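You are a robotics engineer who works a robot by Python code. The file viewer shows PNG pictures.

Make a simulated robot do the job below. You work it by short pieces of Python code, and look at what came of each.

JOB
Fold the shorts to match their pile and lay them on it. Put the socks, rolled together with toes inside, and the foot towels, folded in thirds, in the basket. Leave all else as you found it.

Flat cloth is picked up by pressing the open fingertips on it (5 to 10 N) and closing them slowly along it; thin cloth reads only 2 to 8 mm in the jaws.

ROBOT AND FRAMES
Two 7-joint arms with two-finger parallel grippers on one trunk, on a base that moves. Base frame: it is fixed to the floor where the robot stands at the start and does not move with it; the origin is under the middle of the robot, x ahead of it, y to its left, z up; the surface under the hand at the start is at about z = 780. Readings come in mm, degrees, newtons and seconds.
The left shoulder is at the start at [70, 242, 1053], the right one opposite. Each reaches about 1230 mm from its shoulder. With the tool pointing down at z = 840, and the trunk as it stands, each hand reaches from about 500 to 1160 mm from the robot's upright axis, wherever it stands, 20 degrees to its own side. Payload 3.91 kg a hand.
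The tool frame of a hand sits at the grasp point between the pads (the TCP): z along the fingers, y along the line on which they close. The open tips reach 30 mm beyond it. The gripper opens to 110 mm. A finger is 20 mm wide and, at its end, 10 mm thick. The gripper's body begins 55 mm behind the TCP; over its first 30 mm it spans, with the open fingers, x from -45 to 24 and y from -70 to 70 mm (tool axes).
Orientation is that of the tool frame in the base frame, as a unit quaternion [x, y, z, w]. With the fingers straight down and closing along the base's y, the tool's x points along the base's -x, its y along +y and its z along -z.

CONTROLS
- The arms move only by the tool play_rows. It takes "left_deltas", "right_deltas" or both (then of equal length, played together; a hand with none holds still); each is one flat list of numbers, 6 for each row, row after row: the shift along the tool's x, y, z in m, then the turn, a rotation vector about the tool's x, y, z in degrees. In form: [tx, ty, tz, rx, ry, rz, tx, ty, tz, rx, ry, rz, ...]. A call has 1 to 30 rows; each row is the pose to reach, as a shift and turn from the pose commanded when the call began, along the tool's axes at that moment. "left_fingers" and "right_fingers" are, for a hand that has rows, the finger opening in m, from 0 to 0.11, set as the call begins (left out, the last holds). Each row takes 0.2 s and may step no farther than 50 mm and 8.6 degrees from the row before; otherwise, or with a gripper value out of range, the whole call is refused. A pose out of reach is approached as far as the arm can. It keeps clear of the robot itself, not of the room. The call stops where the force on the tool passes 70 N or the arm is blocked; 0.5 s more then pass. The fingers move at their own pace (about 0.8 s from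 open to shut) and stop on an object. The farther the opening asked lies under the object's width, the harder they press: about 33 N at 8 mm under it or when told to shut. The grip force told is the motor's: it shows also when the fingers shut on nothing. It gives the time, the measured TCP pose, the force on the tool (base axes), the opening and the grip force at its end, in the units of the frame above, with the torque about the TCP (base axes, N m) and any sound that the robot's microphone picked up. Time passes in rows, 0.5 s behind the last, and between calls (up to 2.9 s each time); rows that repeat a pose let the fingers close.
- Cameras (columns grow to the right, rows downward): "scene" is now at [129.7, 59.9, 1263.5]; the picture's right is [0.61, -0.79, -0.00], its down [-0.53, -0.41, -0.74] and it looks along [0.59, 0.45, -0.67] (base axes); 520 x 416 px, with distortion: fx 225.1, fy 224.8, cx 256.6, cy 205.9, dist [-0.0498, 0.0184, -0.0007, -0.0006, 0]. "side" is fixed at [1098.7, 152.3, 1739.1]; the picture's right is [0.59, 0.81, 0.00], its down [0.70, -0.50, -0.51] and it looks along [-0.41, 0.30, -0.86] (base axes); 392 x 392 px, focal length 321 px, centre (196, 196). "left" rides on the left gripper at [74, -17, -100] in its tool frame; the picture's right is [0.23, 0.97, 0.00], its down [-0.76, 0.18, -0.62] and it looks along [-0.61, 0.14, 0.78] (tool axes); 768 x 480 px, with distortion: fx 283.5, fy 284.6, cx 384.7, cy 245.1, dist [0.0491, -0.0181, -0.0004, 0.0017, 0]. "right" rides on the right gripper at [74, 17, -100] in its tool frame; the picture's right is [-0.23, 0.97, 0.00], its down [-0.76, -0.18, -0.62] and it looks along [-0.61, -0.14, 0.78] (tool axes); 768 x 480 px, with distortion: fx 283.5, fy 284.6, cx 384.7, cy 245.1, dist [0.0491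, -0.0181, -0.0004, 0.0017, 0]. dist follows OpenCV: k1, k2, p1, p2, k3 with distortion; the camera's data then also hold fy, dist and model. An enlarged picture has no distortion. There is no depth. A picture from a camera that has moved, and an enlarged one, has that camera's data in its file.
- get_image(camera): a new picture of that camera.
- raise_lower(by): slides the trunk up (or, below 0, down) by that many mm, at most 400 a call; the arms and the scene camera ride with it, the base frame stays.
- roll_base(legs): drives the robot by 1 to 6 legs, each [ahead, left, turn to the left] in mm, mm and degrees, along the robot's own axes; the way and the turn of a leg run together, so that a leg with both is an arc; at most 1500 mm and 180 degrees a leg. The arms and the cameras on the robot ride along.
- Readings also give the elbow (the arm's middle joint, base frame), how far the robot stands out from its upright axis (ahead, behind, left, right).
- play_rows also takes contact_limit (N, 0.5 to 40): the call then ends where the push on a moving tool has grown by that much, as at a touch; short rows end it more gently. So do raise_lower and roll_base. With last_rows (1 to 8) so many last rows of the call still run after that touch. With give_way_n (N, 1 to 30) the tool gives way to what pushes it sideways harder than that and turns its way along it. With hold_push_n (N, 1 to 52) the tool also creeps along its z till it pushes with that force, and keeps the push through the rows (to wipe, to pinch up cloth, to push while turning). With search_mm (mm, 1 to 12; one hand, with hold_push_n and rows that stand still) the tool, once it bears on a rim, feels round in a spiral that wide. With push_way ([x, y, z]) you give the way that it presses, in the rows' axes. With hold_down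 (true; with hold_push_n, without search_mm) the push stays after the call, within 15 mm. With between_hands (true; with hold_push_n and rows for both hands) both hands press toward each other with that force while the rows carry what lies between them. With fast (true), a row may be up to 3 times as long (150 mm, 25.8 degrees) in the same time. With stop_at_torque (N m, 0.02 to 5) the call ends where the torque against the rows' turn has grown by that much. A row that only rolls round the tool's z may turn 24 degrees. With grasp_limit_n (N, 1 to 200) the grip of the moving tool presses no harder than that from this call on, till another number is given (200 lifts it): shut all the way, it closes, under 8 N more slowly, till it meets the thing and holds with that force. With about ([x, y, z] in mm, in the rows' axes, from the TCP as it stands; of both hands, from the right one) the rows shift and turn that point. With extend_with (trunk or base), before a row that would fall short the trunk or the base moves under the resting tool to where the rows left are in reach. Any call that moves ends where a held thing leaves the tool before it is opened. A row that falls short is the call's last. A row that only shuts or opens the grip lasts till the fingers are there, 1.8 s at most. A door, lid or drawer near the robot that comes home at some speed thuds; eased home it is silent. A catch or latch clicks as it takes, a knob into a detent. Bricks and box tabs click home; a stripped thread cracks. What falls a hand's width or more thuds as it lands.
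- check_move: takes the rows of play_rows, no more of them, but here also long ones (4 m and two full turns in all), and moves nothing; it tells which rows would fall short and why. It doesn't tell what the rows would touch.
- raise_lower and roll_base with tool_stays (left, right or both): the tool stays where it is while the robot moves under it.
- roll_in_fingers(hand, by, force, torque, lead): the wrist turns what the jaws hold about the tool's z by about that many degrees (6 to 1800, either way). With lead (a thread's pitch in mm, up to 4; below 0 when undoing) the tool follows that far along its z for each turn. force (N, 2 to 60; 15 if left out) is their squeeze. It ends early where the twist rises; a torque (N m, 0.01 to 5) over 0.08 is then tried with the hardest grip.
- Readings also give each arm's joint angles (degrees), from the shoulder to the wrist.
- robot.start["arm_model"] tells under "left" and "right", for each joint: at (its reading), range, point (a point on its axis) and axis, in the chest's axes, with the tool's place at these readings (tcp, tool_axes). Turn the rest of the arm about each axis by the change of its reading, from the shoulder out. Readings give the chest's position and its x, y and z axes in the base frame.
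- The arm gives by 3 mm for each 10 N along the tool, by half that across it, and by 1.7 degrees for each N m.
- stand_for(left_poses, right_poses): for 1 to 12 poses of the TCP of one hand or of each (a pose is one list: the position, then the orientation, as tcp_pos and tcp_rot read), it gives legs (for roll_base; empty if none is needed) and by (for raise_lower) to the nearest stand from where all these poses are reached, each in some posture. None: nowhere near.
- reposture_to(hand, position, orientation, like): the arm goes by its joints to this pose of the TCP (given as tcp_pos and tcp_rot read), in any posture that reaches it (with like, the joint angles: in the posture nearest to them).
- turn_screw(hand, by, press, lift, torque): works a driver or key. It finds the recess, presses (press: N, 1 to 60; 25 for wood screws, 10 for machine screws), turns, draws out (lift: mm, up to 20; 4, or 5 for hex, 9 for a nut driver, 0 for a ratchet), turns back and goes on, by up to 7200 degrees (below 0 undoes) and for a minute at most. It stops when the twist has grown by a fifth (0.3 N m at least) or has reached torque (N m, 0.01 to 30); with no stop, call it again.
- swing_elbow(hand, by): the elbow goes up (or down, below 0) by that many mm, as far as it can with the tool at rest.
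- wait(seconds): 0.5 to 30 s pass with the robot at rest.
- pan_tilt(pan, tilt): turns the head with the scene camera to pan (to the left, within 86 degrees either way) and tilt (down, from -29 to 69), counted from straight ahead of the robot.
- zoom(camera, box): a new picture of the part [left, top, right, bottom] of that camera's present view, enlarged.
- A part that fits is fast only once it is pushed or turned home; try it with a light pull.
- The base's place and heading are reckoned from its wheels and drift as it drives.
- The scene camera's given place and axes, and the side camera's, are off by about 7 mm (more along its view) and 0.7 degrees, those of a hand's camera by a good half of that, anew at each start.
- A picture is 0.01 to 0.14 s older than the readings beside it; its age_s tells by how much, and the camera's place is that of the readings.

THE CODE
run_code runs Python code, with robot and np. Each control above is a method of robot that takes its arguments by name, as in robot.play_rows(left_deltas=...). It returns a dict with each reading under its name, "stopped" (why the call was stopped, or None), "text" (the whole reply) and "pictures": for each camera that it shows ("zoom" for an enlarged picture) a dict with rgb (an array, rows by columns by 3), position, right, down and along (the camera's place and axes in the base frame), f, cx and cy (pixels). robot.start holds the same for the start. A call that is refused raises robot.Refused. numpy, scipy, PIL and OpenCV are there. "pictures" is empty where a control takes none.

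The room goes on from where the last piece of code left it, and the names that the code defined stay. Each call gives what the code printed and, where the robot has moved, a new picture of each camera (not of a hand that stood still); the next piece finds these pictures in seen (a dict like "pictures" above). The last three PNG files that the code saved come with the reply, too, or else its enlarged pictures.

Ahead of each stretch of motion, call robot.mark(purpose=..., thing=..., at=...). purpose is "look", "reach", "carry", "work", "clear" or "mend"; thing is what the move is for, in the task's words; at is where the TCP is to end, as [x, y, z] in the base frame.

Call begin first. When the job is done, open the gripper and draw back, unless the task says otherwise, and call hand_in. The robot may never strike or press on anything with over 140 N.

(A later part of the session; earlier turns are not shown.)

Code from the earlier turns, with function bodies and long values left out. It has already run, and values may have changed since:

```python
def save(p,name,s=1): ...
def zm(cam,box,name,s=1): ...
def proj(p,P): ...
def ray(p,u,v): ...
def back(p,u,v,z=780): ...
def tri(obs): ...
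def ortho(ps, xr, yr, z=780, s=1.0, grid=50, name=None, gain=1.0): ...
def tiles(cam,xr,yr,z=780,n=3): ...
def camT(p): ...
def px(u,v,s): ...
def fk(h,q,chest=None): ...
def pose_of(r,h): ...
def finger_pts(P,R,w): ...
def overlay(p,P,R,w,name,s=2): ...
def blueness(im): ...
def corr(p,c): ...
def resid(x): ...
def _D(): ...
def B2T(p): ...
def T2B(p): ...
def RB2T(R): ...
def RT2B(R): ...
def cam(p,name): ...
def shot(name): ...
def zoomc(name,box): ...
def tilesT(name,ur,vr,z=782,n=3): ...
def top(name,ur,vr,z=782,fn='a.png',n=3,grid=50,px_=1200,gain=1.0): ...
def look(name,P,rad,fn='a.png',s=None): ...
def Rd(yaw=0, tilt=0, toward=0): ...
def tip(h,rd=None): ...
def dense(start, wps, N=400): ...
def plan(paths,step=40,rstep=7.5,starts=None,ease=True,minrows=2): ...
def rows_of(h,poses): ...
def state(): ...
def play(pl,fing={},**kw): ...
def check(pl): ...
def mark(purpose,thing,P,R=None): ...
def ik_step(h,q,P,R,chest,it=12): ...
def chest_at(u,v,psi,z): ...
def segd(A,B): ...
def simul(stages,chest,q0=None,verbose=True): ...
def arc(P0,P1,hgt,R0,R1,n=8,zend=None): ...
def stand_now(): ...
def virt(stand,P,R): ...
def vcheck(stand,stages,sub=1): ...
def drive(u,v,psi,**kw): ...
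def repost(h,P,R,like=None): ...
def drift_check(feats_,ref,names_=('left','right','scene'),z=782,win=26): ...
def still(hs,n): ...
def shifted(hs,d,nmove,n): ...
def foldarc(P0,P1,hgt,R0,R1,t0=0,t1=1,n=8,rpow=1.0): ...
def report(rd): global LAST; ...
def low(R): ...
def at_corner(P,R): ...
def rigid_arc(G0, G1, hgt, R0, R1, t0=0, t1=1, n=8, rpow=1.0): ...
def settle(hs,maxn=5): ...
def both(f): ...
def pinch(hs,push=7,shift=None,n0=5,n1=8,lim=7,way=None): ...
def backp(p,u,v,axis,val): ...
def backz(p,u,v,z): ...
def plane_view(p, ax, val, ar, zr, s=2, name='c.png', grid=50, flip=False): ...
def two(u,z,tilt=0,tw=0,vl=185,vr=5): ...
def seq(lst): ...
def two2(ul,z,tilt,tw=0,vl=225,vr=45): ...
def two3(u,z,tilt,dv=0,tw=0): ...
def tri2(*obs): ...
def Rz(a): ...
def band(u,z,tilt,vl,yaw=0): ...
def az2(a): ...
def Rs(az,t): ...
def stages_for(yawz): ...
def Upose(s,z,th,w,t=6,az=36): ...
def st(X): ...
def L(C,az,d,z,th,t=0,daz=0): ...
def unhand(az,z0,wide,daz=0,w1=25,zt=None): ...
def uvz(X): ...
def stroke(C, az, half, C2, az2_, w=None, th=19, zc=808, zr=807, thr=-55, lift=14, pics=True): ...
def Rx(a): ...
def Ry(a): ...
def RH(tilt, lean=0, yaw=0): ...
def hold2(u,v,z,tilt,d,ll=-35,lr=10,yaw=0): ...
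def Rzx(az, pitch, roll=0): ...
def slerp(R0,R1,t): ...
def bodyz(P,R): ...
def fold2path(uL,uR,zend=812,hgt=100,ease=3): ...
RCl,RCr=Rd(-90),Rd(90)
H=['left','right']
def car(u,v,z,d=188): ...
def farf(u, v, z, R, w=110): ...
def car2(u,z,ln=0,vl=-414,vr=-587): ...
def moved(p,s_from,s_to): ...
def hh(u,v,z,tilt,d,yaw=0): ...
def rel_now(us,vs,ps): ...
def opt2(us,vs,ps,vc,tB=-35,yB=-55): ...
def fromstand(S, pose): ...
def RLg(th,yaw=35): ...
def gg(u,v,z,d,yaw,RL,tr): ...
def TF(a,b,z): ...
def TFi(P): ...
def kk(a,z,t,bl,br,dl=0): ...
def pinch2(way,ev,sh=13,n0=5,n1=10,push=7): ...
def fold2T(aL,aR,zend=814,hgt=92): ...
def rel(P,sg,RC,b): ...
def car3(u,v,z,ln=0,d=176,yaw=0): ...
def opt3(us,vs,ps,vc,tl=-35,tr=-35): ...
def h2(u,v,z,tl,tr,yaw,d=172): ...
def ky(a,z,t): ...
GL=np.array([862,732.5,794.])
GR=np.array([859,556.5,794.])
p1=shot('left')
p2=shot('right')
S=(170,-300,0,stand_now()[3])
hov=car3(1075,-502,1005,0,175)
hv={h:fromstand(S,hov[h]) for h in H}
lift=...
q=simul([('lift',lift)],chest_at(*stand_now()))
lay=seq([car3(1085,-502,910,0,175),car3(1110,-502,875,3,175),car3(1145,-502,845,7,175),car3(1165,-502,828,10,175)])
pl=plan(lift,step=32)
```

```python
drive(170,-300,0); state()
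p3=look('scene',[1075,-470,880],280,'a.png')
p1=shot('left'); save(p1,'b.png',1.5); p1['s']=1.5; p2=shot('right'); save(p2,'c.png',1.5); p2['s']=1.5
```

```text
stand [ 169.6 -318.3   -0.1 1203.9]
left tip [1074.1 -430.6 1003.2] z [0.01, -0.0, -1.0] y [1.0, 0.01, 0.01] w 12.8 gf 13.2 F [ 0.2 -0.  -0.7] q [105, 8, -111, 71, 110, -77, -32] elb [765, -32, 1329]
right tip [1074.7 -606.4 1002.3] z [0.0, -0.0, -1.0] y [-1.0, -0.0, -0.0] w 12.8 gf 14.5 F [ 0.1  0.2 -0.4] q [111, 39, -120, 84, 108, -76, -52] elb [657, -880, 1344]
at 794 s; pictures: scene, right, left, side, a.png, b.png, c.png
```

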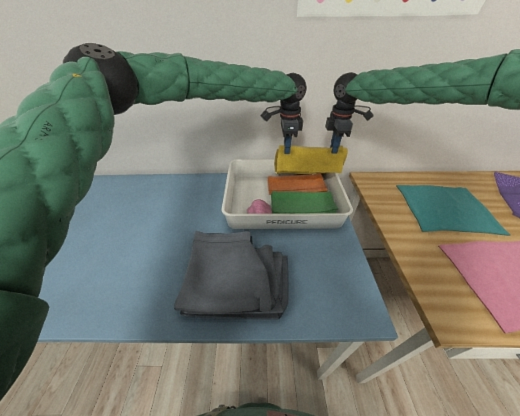

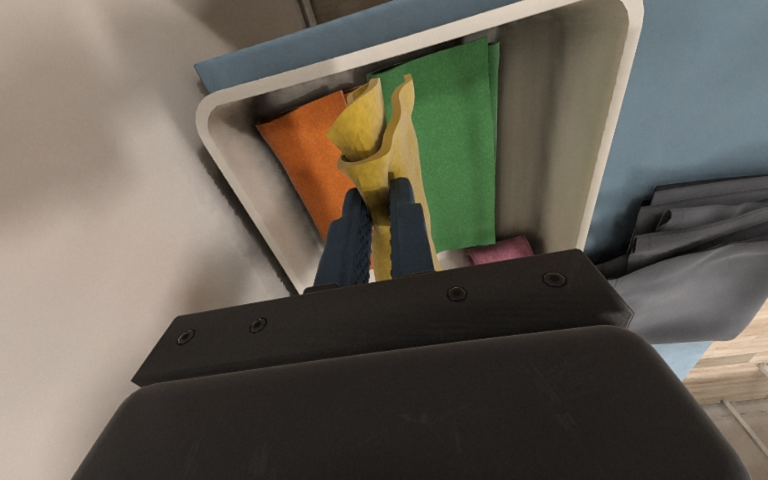

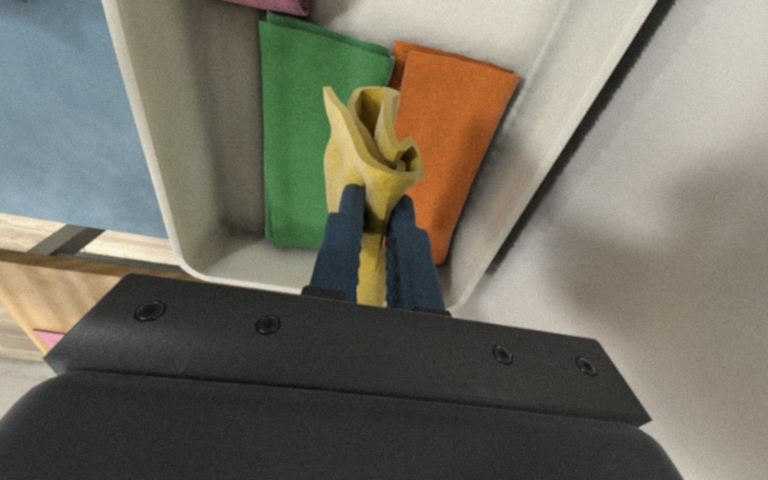

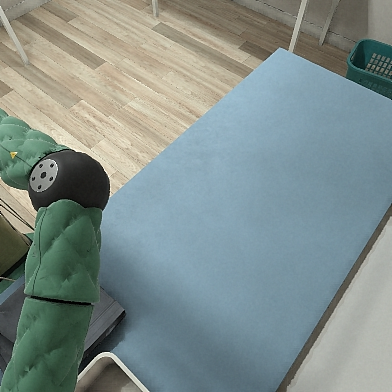

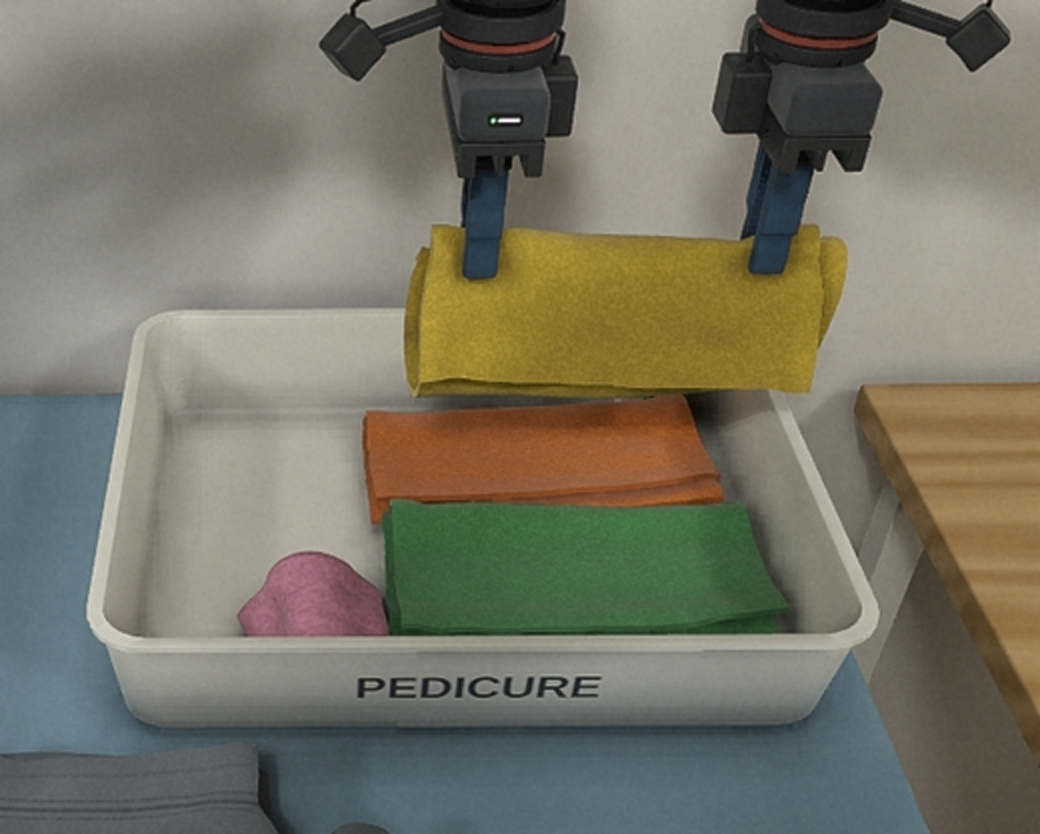

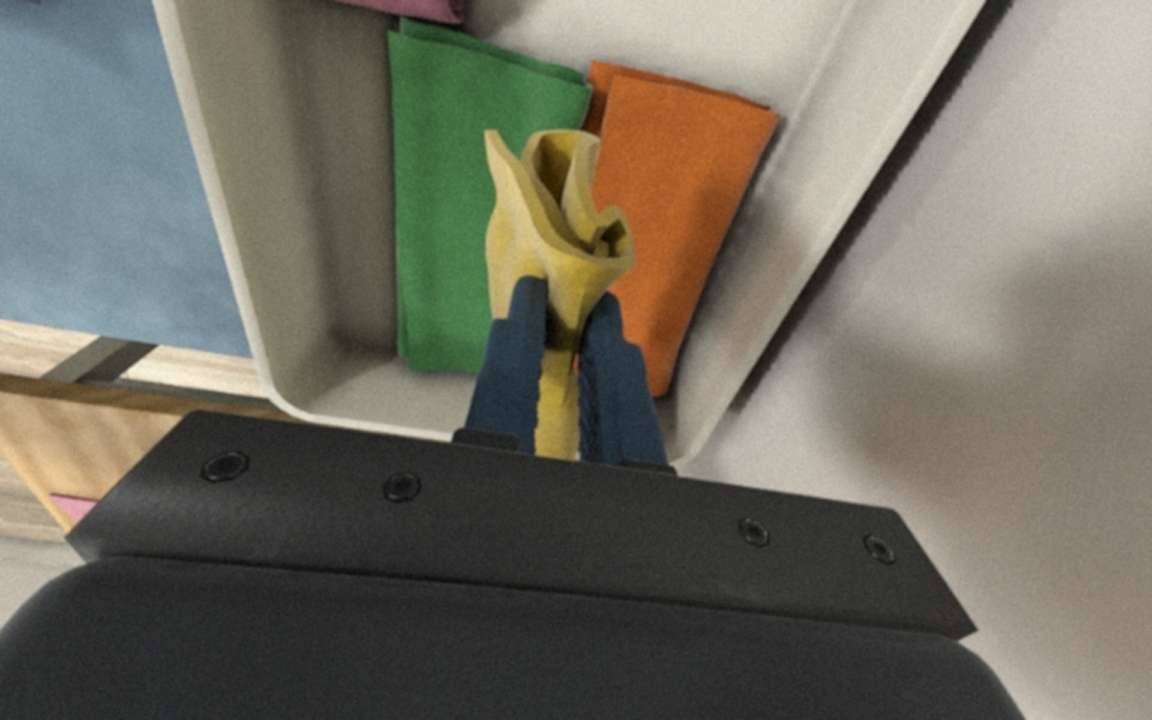

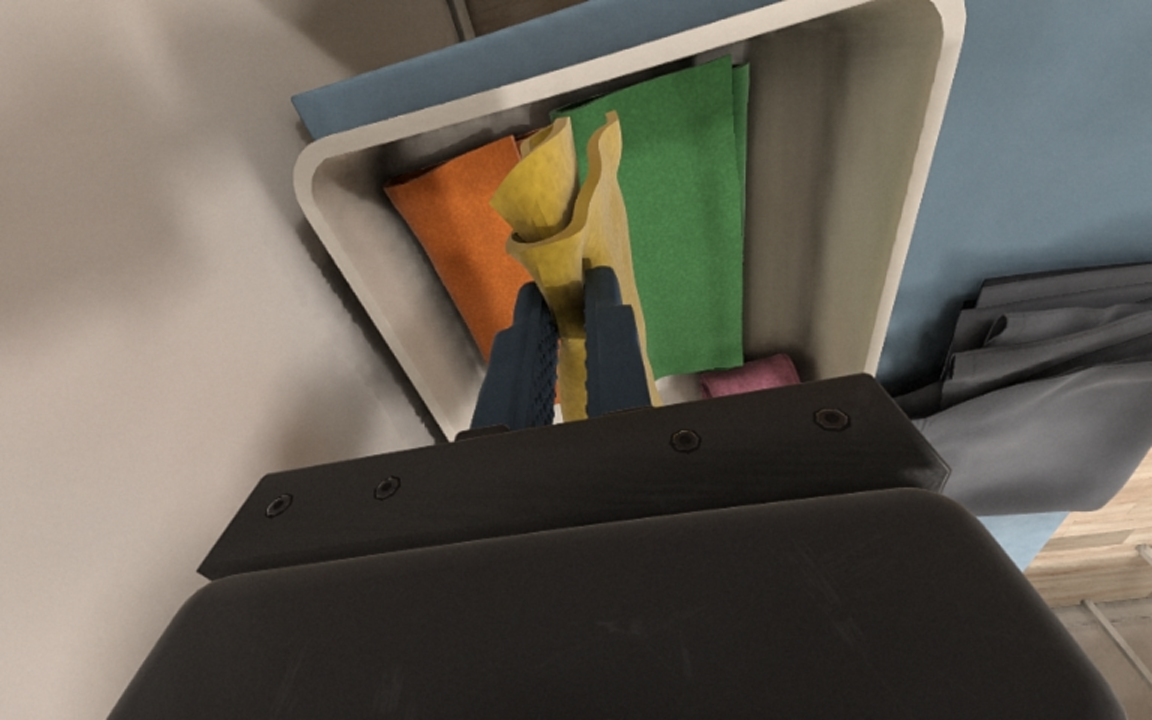

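```python
for nm,p,x,y,z in [('or near-left',p1,592,62,795),('or far-left',p1,780,115,800),('gr far-left',p1,592,87,800),('gr near-left',p1,389,33,800),('or far-right(L)',p1,665,395,800),
  ('or far-right',p2,386,187,802),('or flap right',p2,513,135,802),('gr far-right',p2,552,112,800),('gr near-right',p2,748,65,795),
  ('rim right far',p2,345,155,866),('rim right near',p2,900,10,866),('rim far',p2,400,330,866)]:
    print(nm,np.round(backp(p,x,y,2,z)))
# hanging bottom corners
print(tri2((p1,560,130),(p3,418,394)))
print(tri2((p1,490,130),(p3,421,379)))
print(tri2((p2,612,112),(p3,810,390)))
print(tri2((p2,492,203),(p3,845,245)))
ts=top('right',(900,1270),(-700,-330),z=800,fn='a.png',grid=20)
ts=top('left',(900,1270),(-700,-330),z=800,fn='b.png',grid=20)
```

```text
or near-left [1078. -372.  795.]
or far-left [1207. -371.  800.]
gr far-left [1081. -384.  800.]
gr near-left [ 955. -387.  800.]
or far-right(L) [1223. -625.  800.]
or far-right [1216. -619.  802.]
or flap right [1113. -631.  802.]
gr far-right [1083. -638.  800.]
gr near-right [ 954. -632.  795.]
rim right far [1200. -652.  866.]
rim right near [ 905. -647.  866.]
rim far [1227. -535.  866.]
(array([1064. , -395.9,  912.7]), array([2.4, 2.4]))
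(array([1037.1, -395.8,  942.8]), array([1.1, 1.1]))
(array([1047.7, -648.7,  925.9]), array([0.7, 0.7]))
(array([1083.7, -653.7, 1013.3]), array([6.7, 6.7]))
a.png scale 2.703
b.png scale 2.703
at 794 s; pictures: a.png, b.png
```

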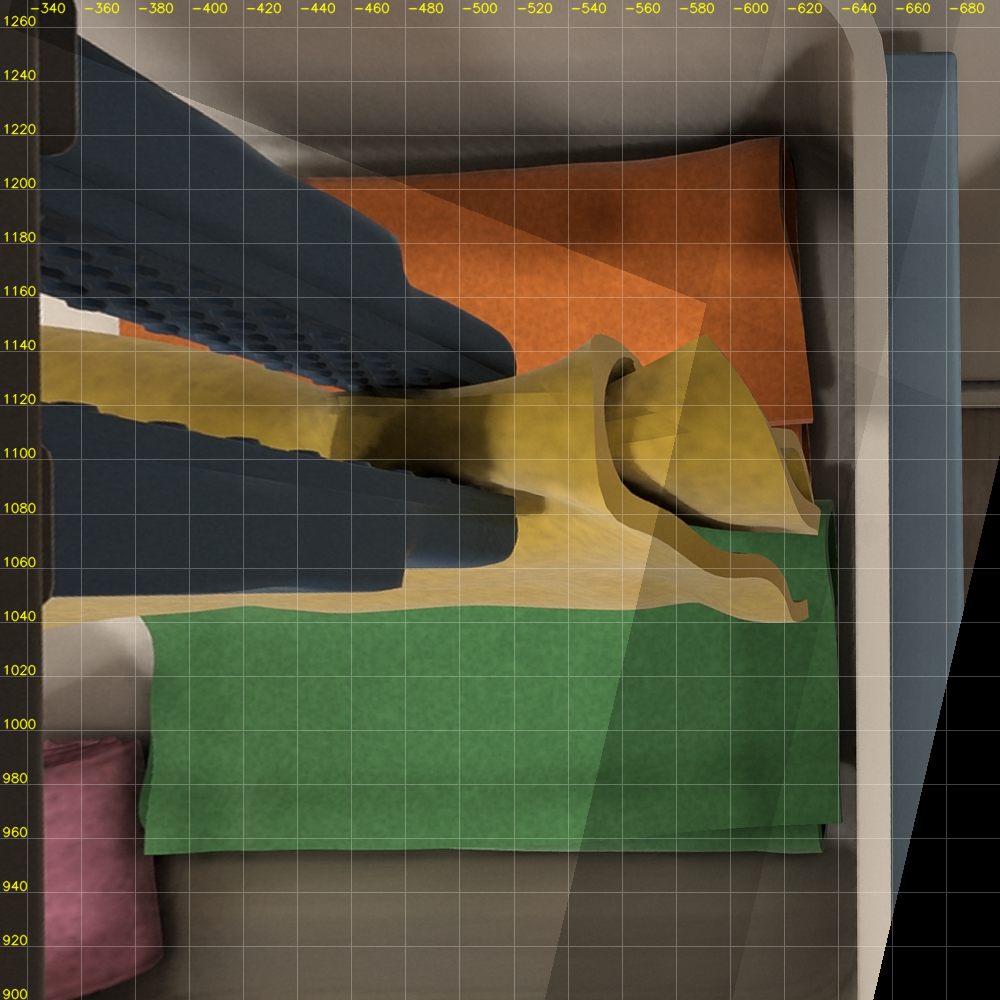

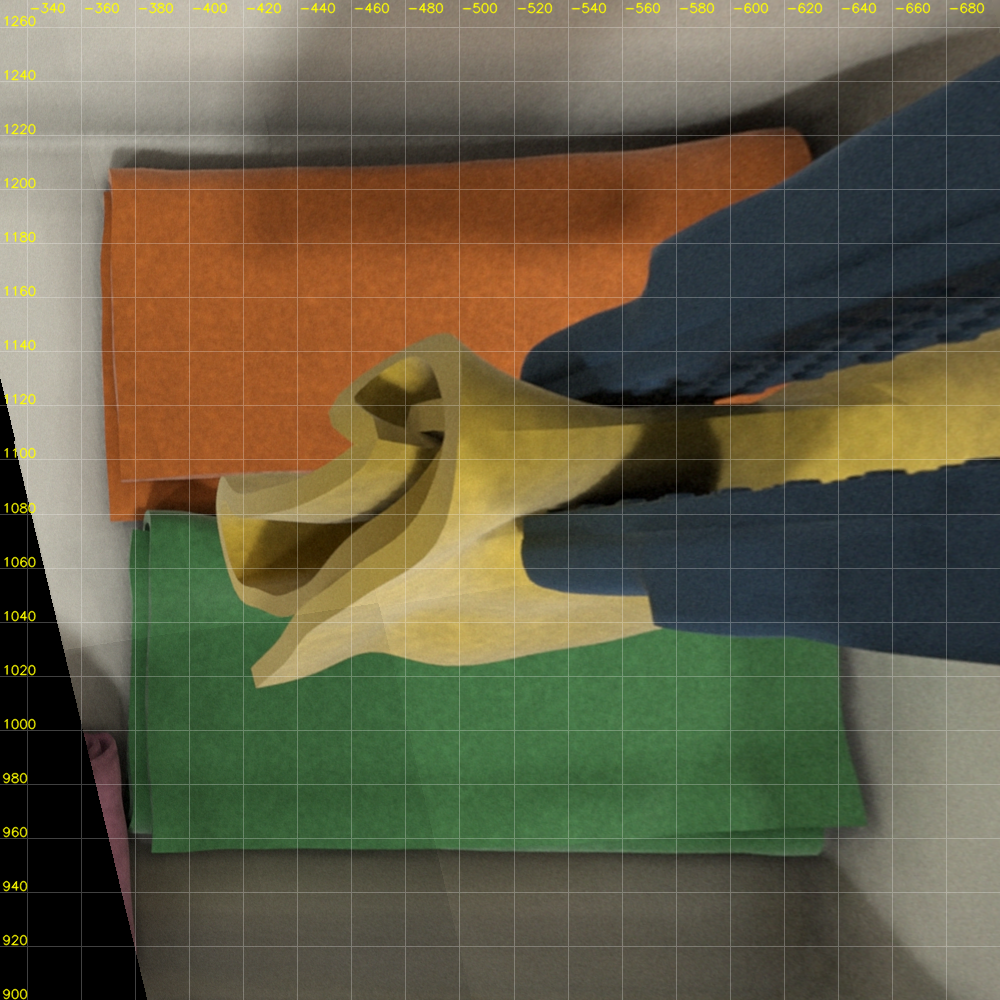

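```python
lay=seq([car3(1083,-497,945,0,175.5,1.5),car3(1089,-494,893,0,175.5,2),car3(1111,-494,869,3,175.5,2),car3(1143,-494,843,7,175.5,2),car3(1166,-494,827,10,175.5,2)])
simul([('lay',lay)],chest_at(*stand_now()))
pl=plan(lay,step=20); rd=check(pl); print(len(pl['left']))
if 'every row is in reach' in rd['text']:
    mark('carry','yellow foot towel',*lay['left'][-1])
    play(pl); state()
    p3=look('scene',[1110,-490,830],220,'a.png')
    p1=shot('left'); save(p1,'b.png',1.5); p1['s']=1.5; p2=shot('right'); save(p2,'c.png',1.5); p2['s']=1.5
```

```text
lay rows 7 err {'left': 0, 'right': 0} gap 175 elbz 1199 {'left': [90, 4, -114, 55, 97, -65, -37], 'right': [95, 30, -120, 68, 100, -58, -56]}
check: every row is in reach
12
left tip [1161.7 -406.2  827.4] z [0.17, 0.01, -0.99] y [0.98, 0.03, 0.17] w 11.8 gf 15.1 F [ 0.4  0.2 -0.4] q [94, 4, -117, 59, 99, -63, -34] elb [782, -66, 1221]
right tip [1168.6 -581.5  827.3] z [0.18, 0.01, -0.98] y [-0.98, -0.03, -0.18] w 12.6 gf 13.6 F [-0.  -0.2 -0.1] q [97, 32, -121, 71, 99, -58, -54] elb [717, -815, 1246]
at 797 s; pictures: scene, right, left, side, a.png, b.png, c.png
```

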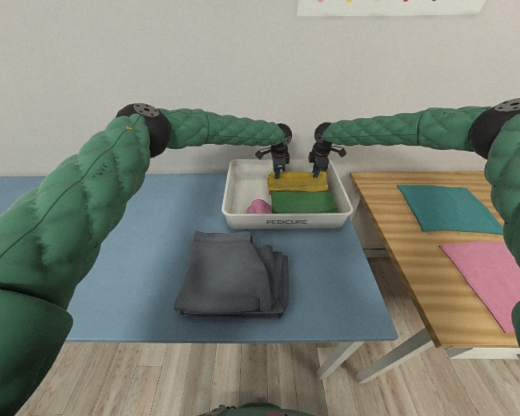

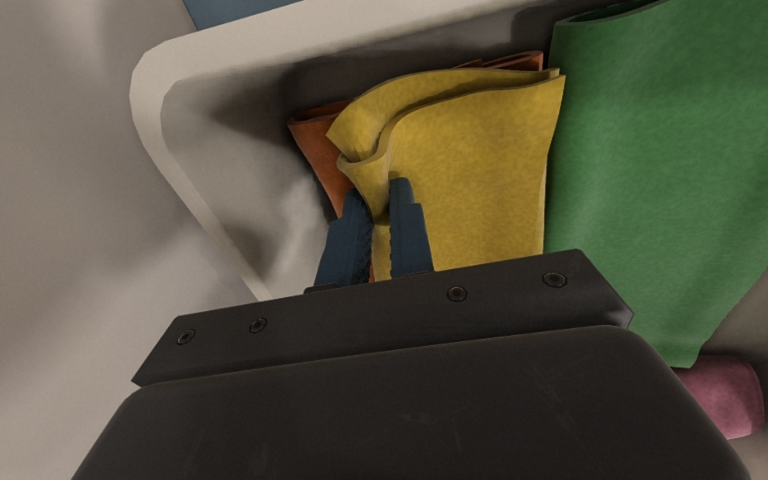

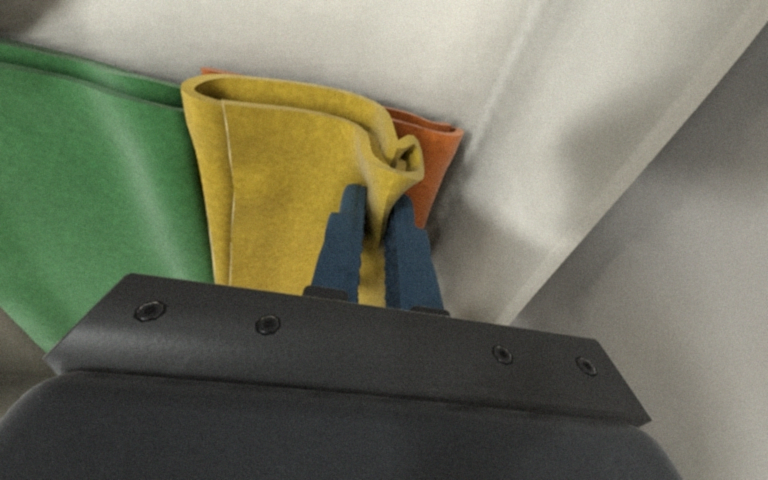

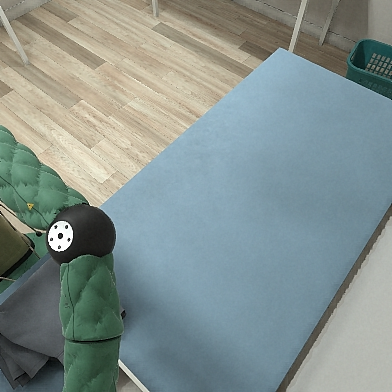

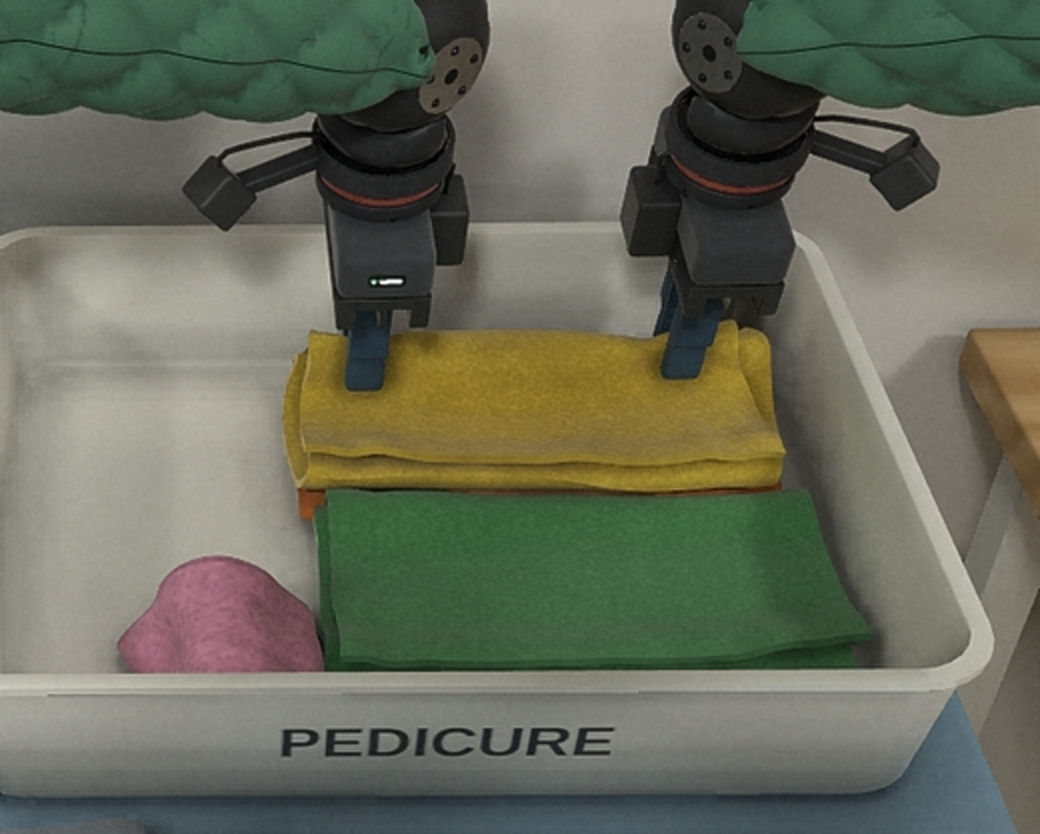

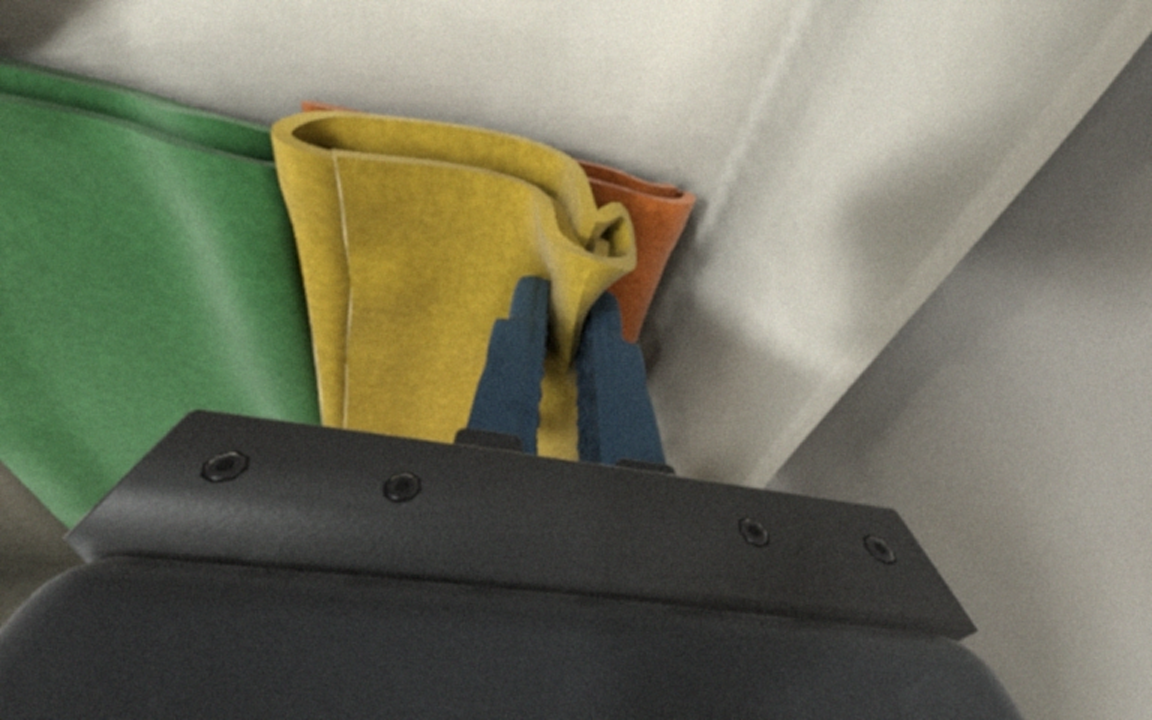

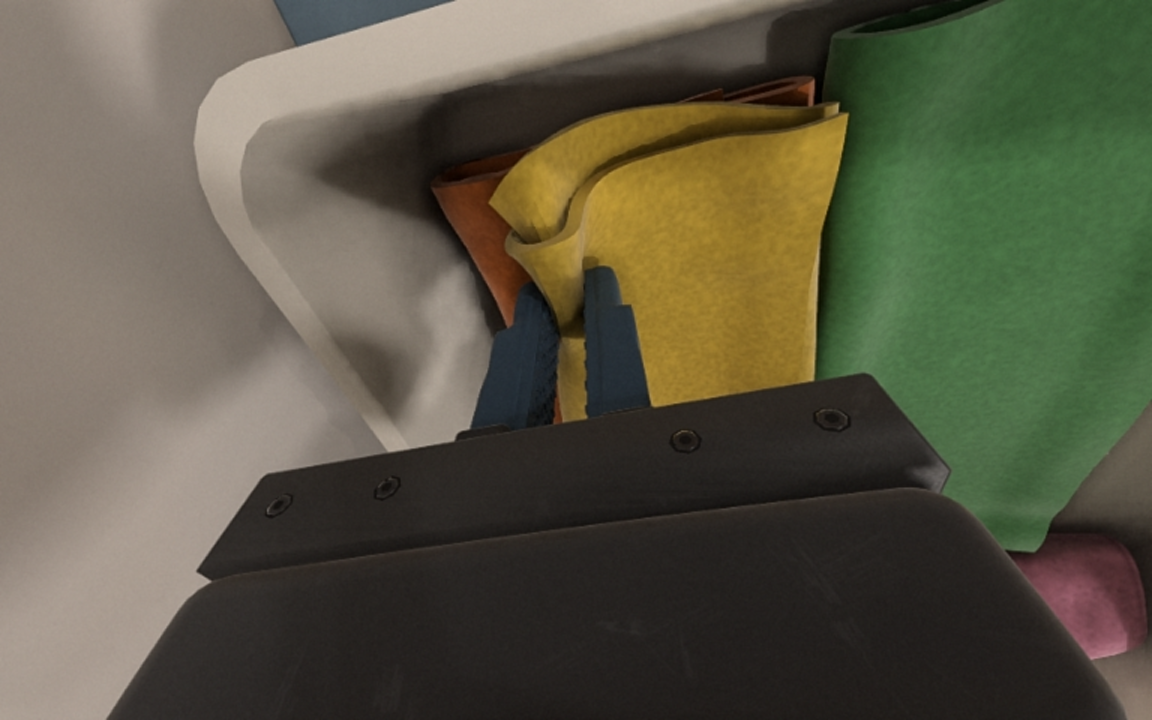

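```python
rows=[car3(1166,-494,828,10,175.5,2),car3(1169,-494,831,10,175.5,2),car3(1172,-494,836,10,175.5,2),car3(1173,-494,845,10,175.5,2),car3(1171,-494,862,10,176,2),car3(1163,-494,890,10,178,2),car3(1150,-494,920,10,180,2),car3(1138,-494,940,10,182,2)]
pl=seq(rows)
mark('clear','yellow foot towel',*pl['left'][-1])
play(pl,{'left':42,'right':42},grasp_limit_n=200); state()
p3=look('scene',[1110,-490,830],220,'a.png')
p1=shot('left'); save(p1,'b.png',1.5); p1['s']=1.5; p2=shot('right'); save(p2,'c.png',1.5); p2['s']=1.5
```

```text
left tip [1134.8 -402.5  939.6] z [0.18, 0.01, -0.98] y [0.98, 0.03, 0.18] w 41.9 gf 0.1 F [ 0.5 -0.1 -0.2] q [102, 8, -116, 68, 101, -67, -31] elb [772, -33, 1301]
right tip [1141.6 -584.2  939. ] z [0.17, 0.0, -0.99] y [-0.98, -0.03, -0.17] w 41.5 gf 0.1 F [ 0.2 -0.9 -0.1] q [106, 35, -121, 79, 100, -64, -52] elb [690, -845, 1311]
at 799 s; pictures: scene, right, left, side, a.png, b.png, c.png
```

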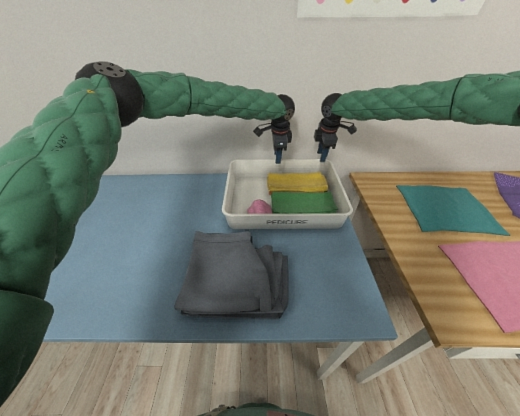

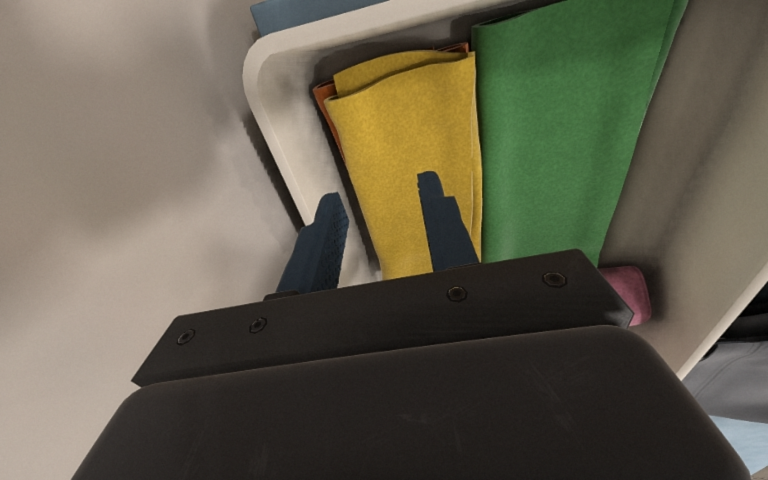

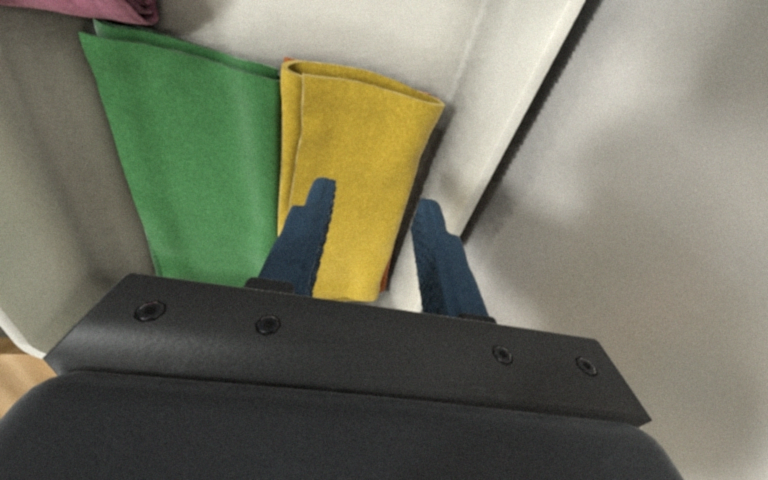

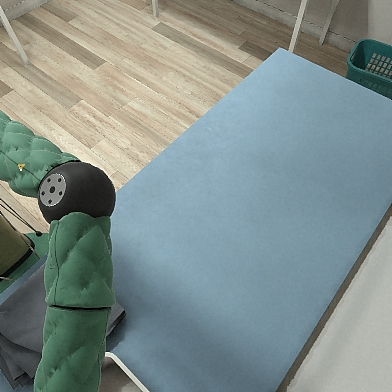

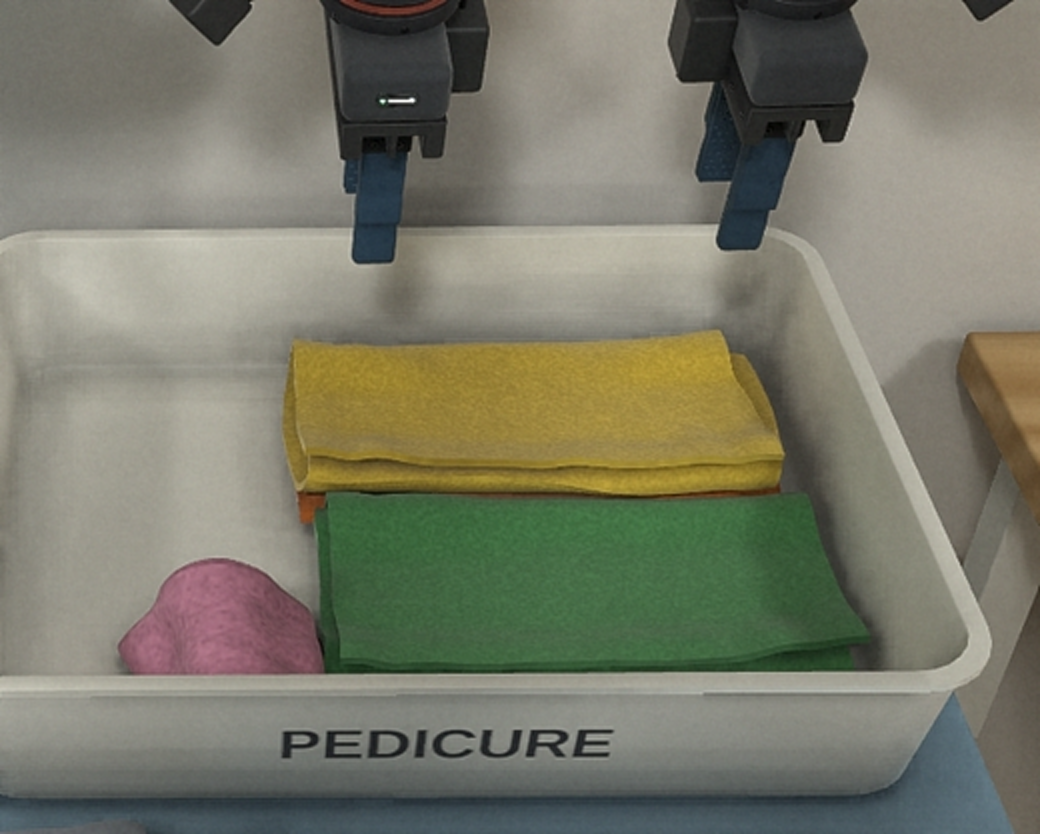

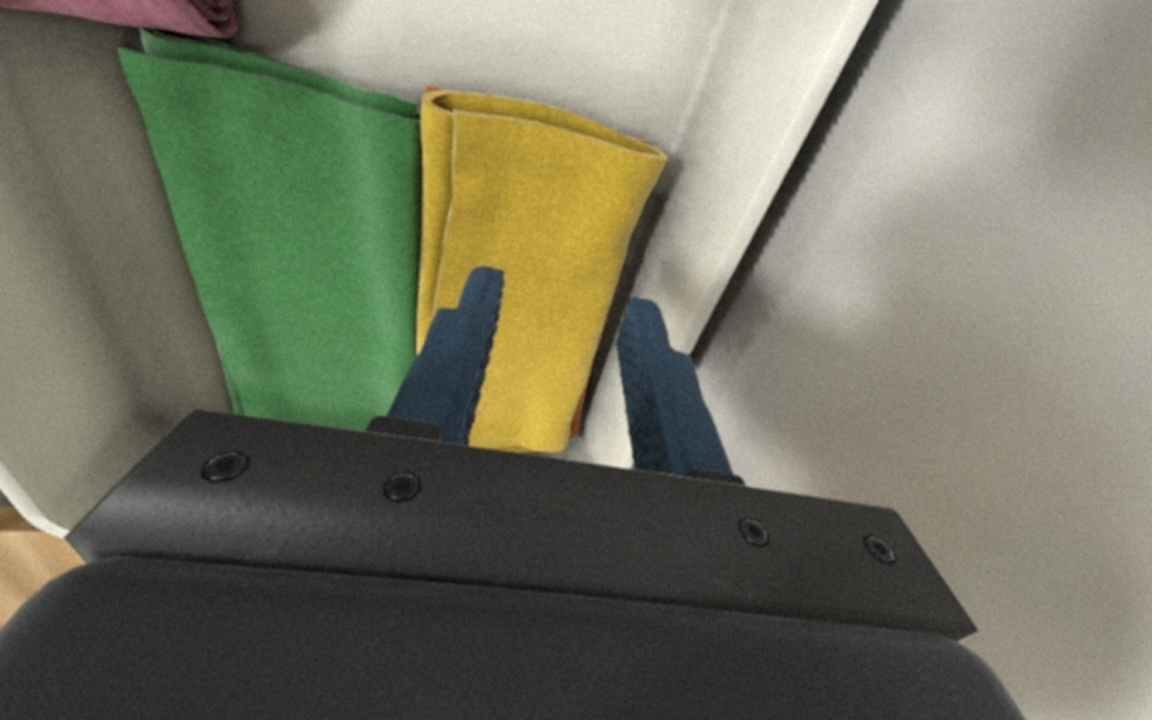

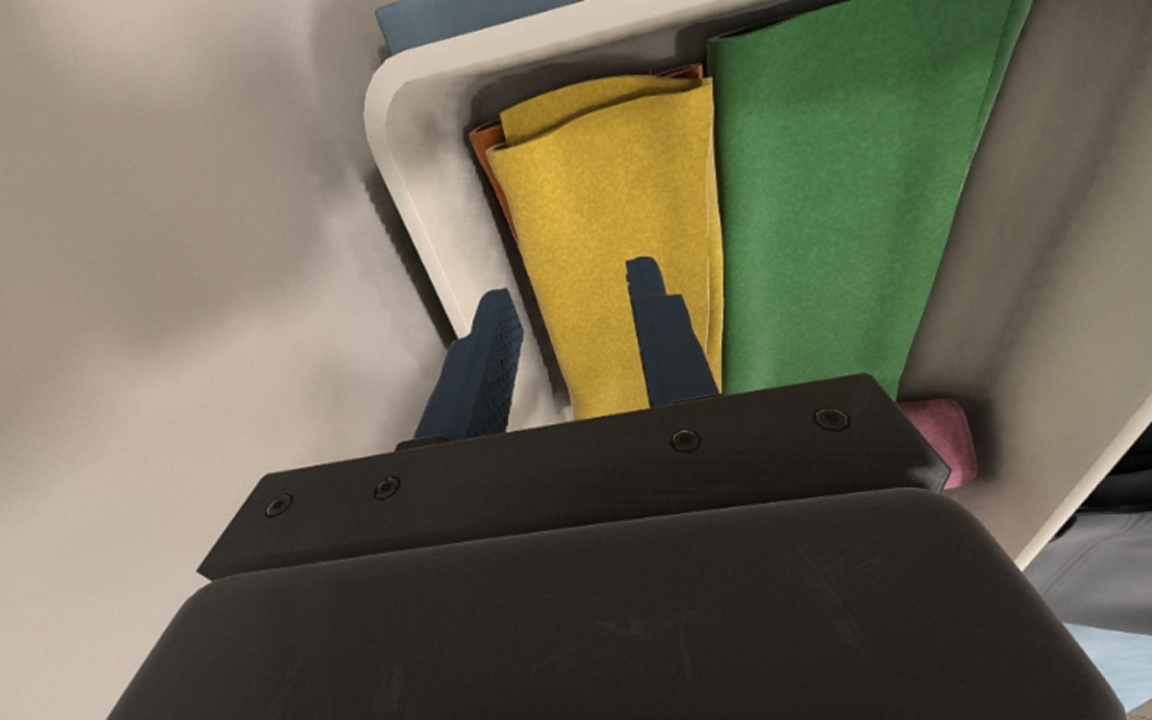

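```python
paths={'left':[(np.array([1060,-370,1000.]),Ry(-5)@RCl),(np.array([880,-270,1060.]),RCl)],
       'right':[(np.array([1060,-570,1000.]),Ry(-5)@RCr),(np.array([880,-530,1060.]),RCr)]}
simul([('back',paths)],chest_at(*stand_now()))
pl=plan(paths); rd=check(pl)
if 'every row is in reach' in rd['text']:
    mark('clear','basket',*paths['left'][-1])
    play(pl,{'left':80,'right':80}); state()
    p3=look('scene',[880,-380,820],420,'a.png')
    p1=shot('left'); save(p1,'b.png',1.5); p1['s']=1.5; p2=shot('right'); save(p2,'c.png',1.5); p2['s']=1.5
```

```text
back rows 9 err {'left': 0, 'right': 0} gap 186 elbz 1317 {'left': [116, 31, -115, 108, 109, -74, -20], 'right': [120, 45, -120, 112, 107, -76, -32]}
check: every row is in reach
left tip [ 879.7 -270.1 1060.9] z [-0.0, -0.0, -1.0] y [1.0, 0.0, -0.0] w 80.0 gf 0.0 F [-0.2 -0.3 -0.4] q [116, 32, -113, 110, 108, -75, -19] elb [674, 179, 1405]
right tip [ 878.6 -529.9 1061.2] z [-0.0, 0.0, -1.0] y [-1.0, -0.0, 0.0] w 79.6 gf 0.1 F [ 0.  -0.3 -0.2] q [122, 47, -120, 114, 107, -76, -31] elb [588, -932, 1395]
at 802 s; pictures: scene, right, left, side, a.png, b.png, c.png
```

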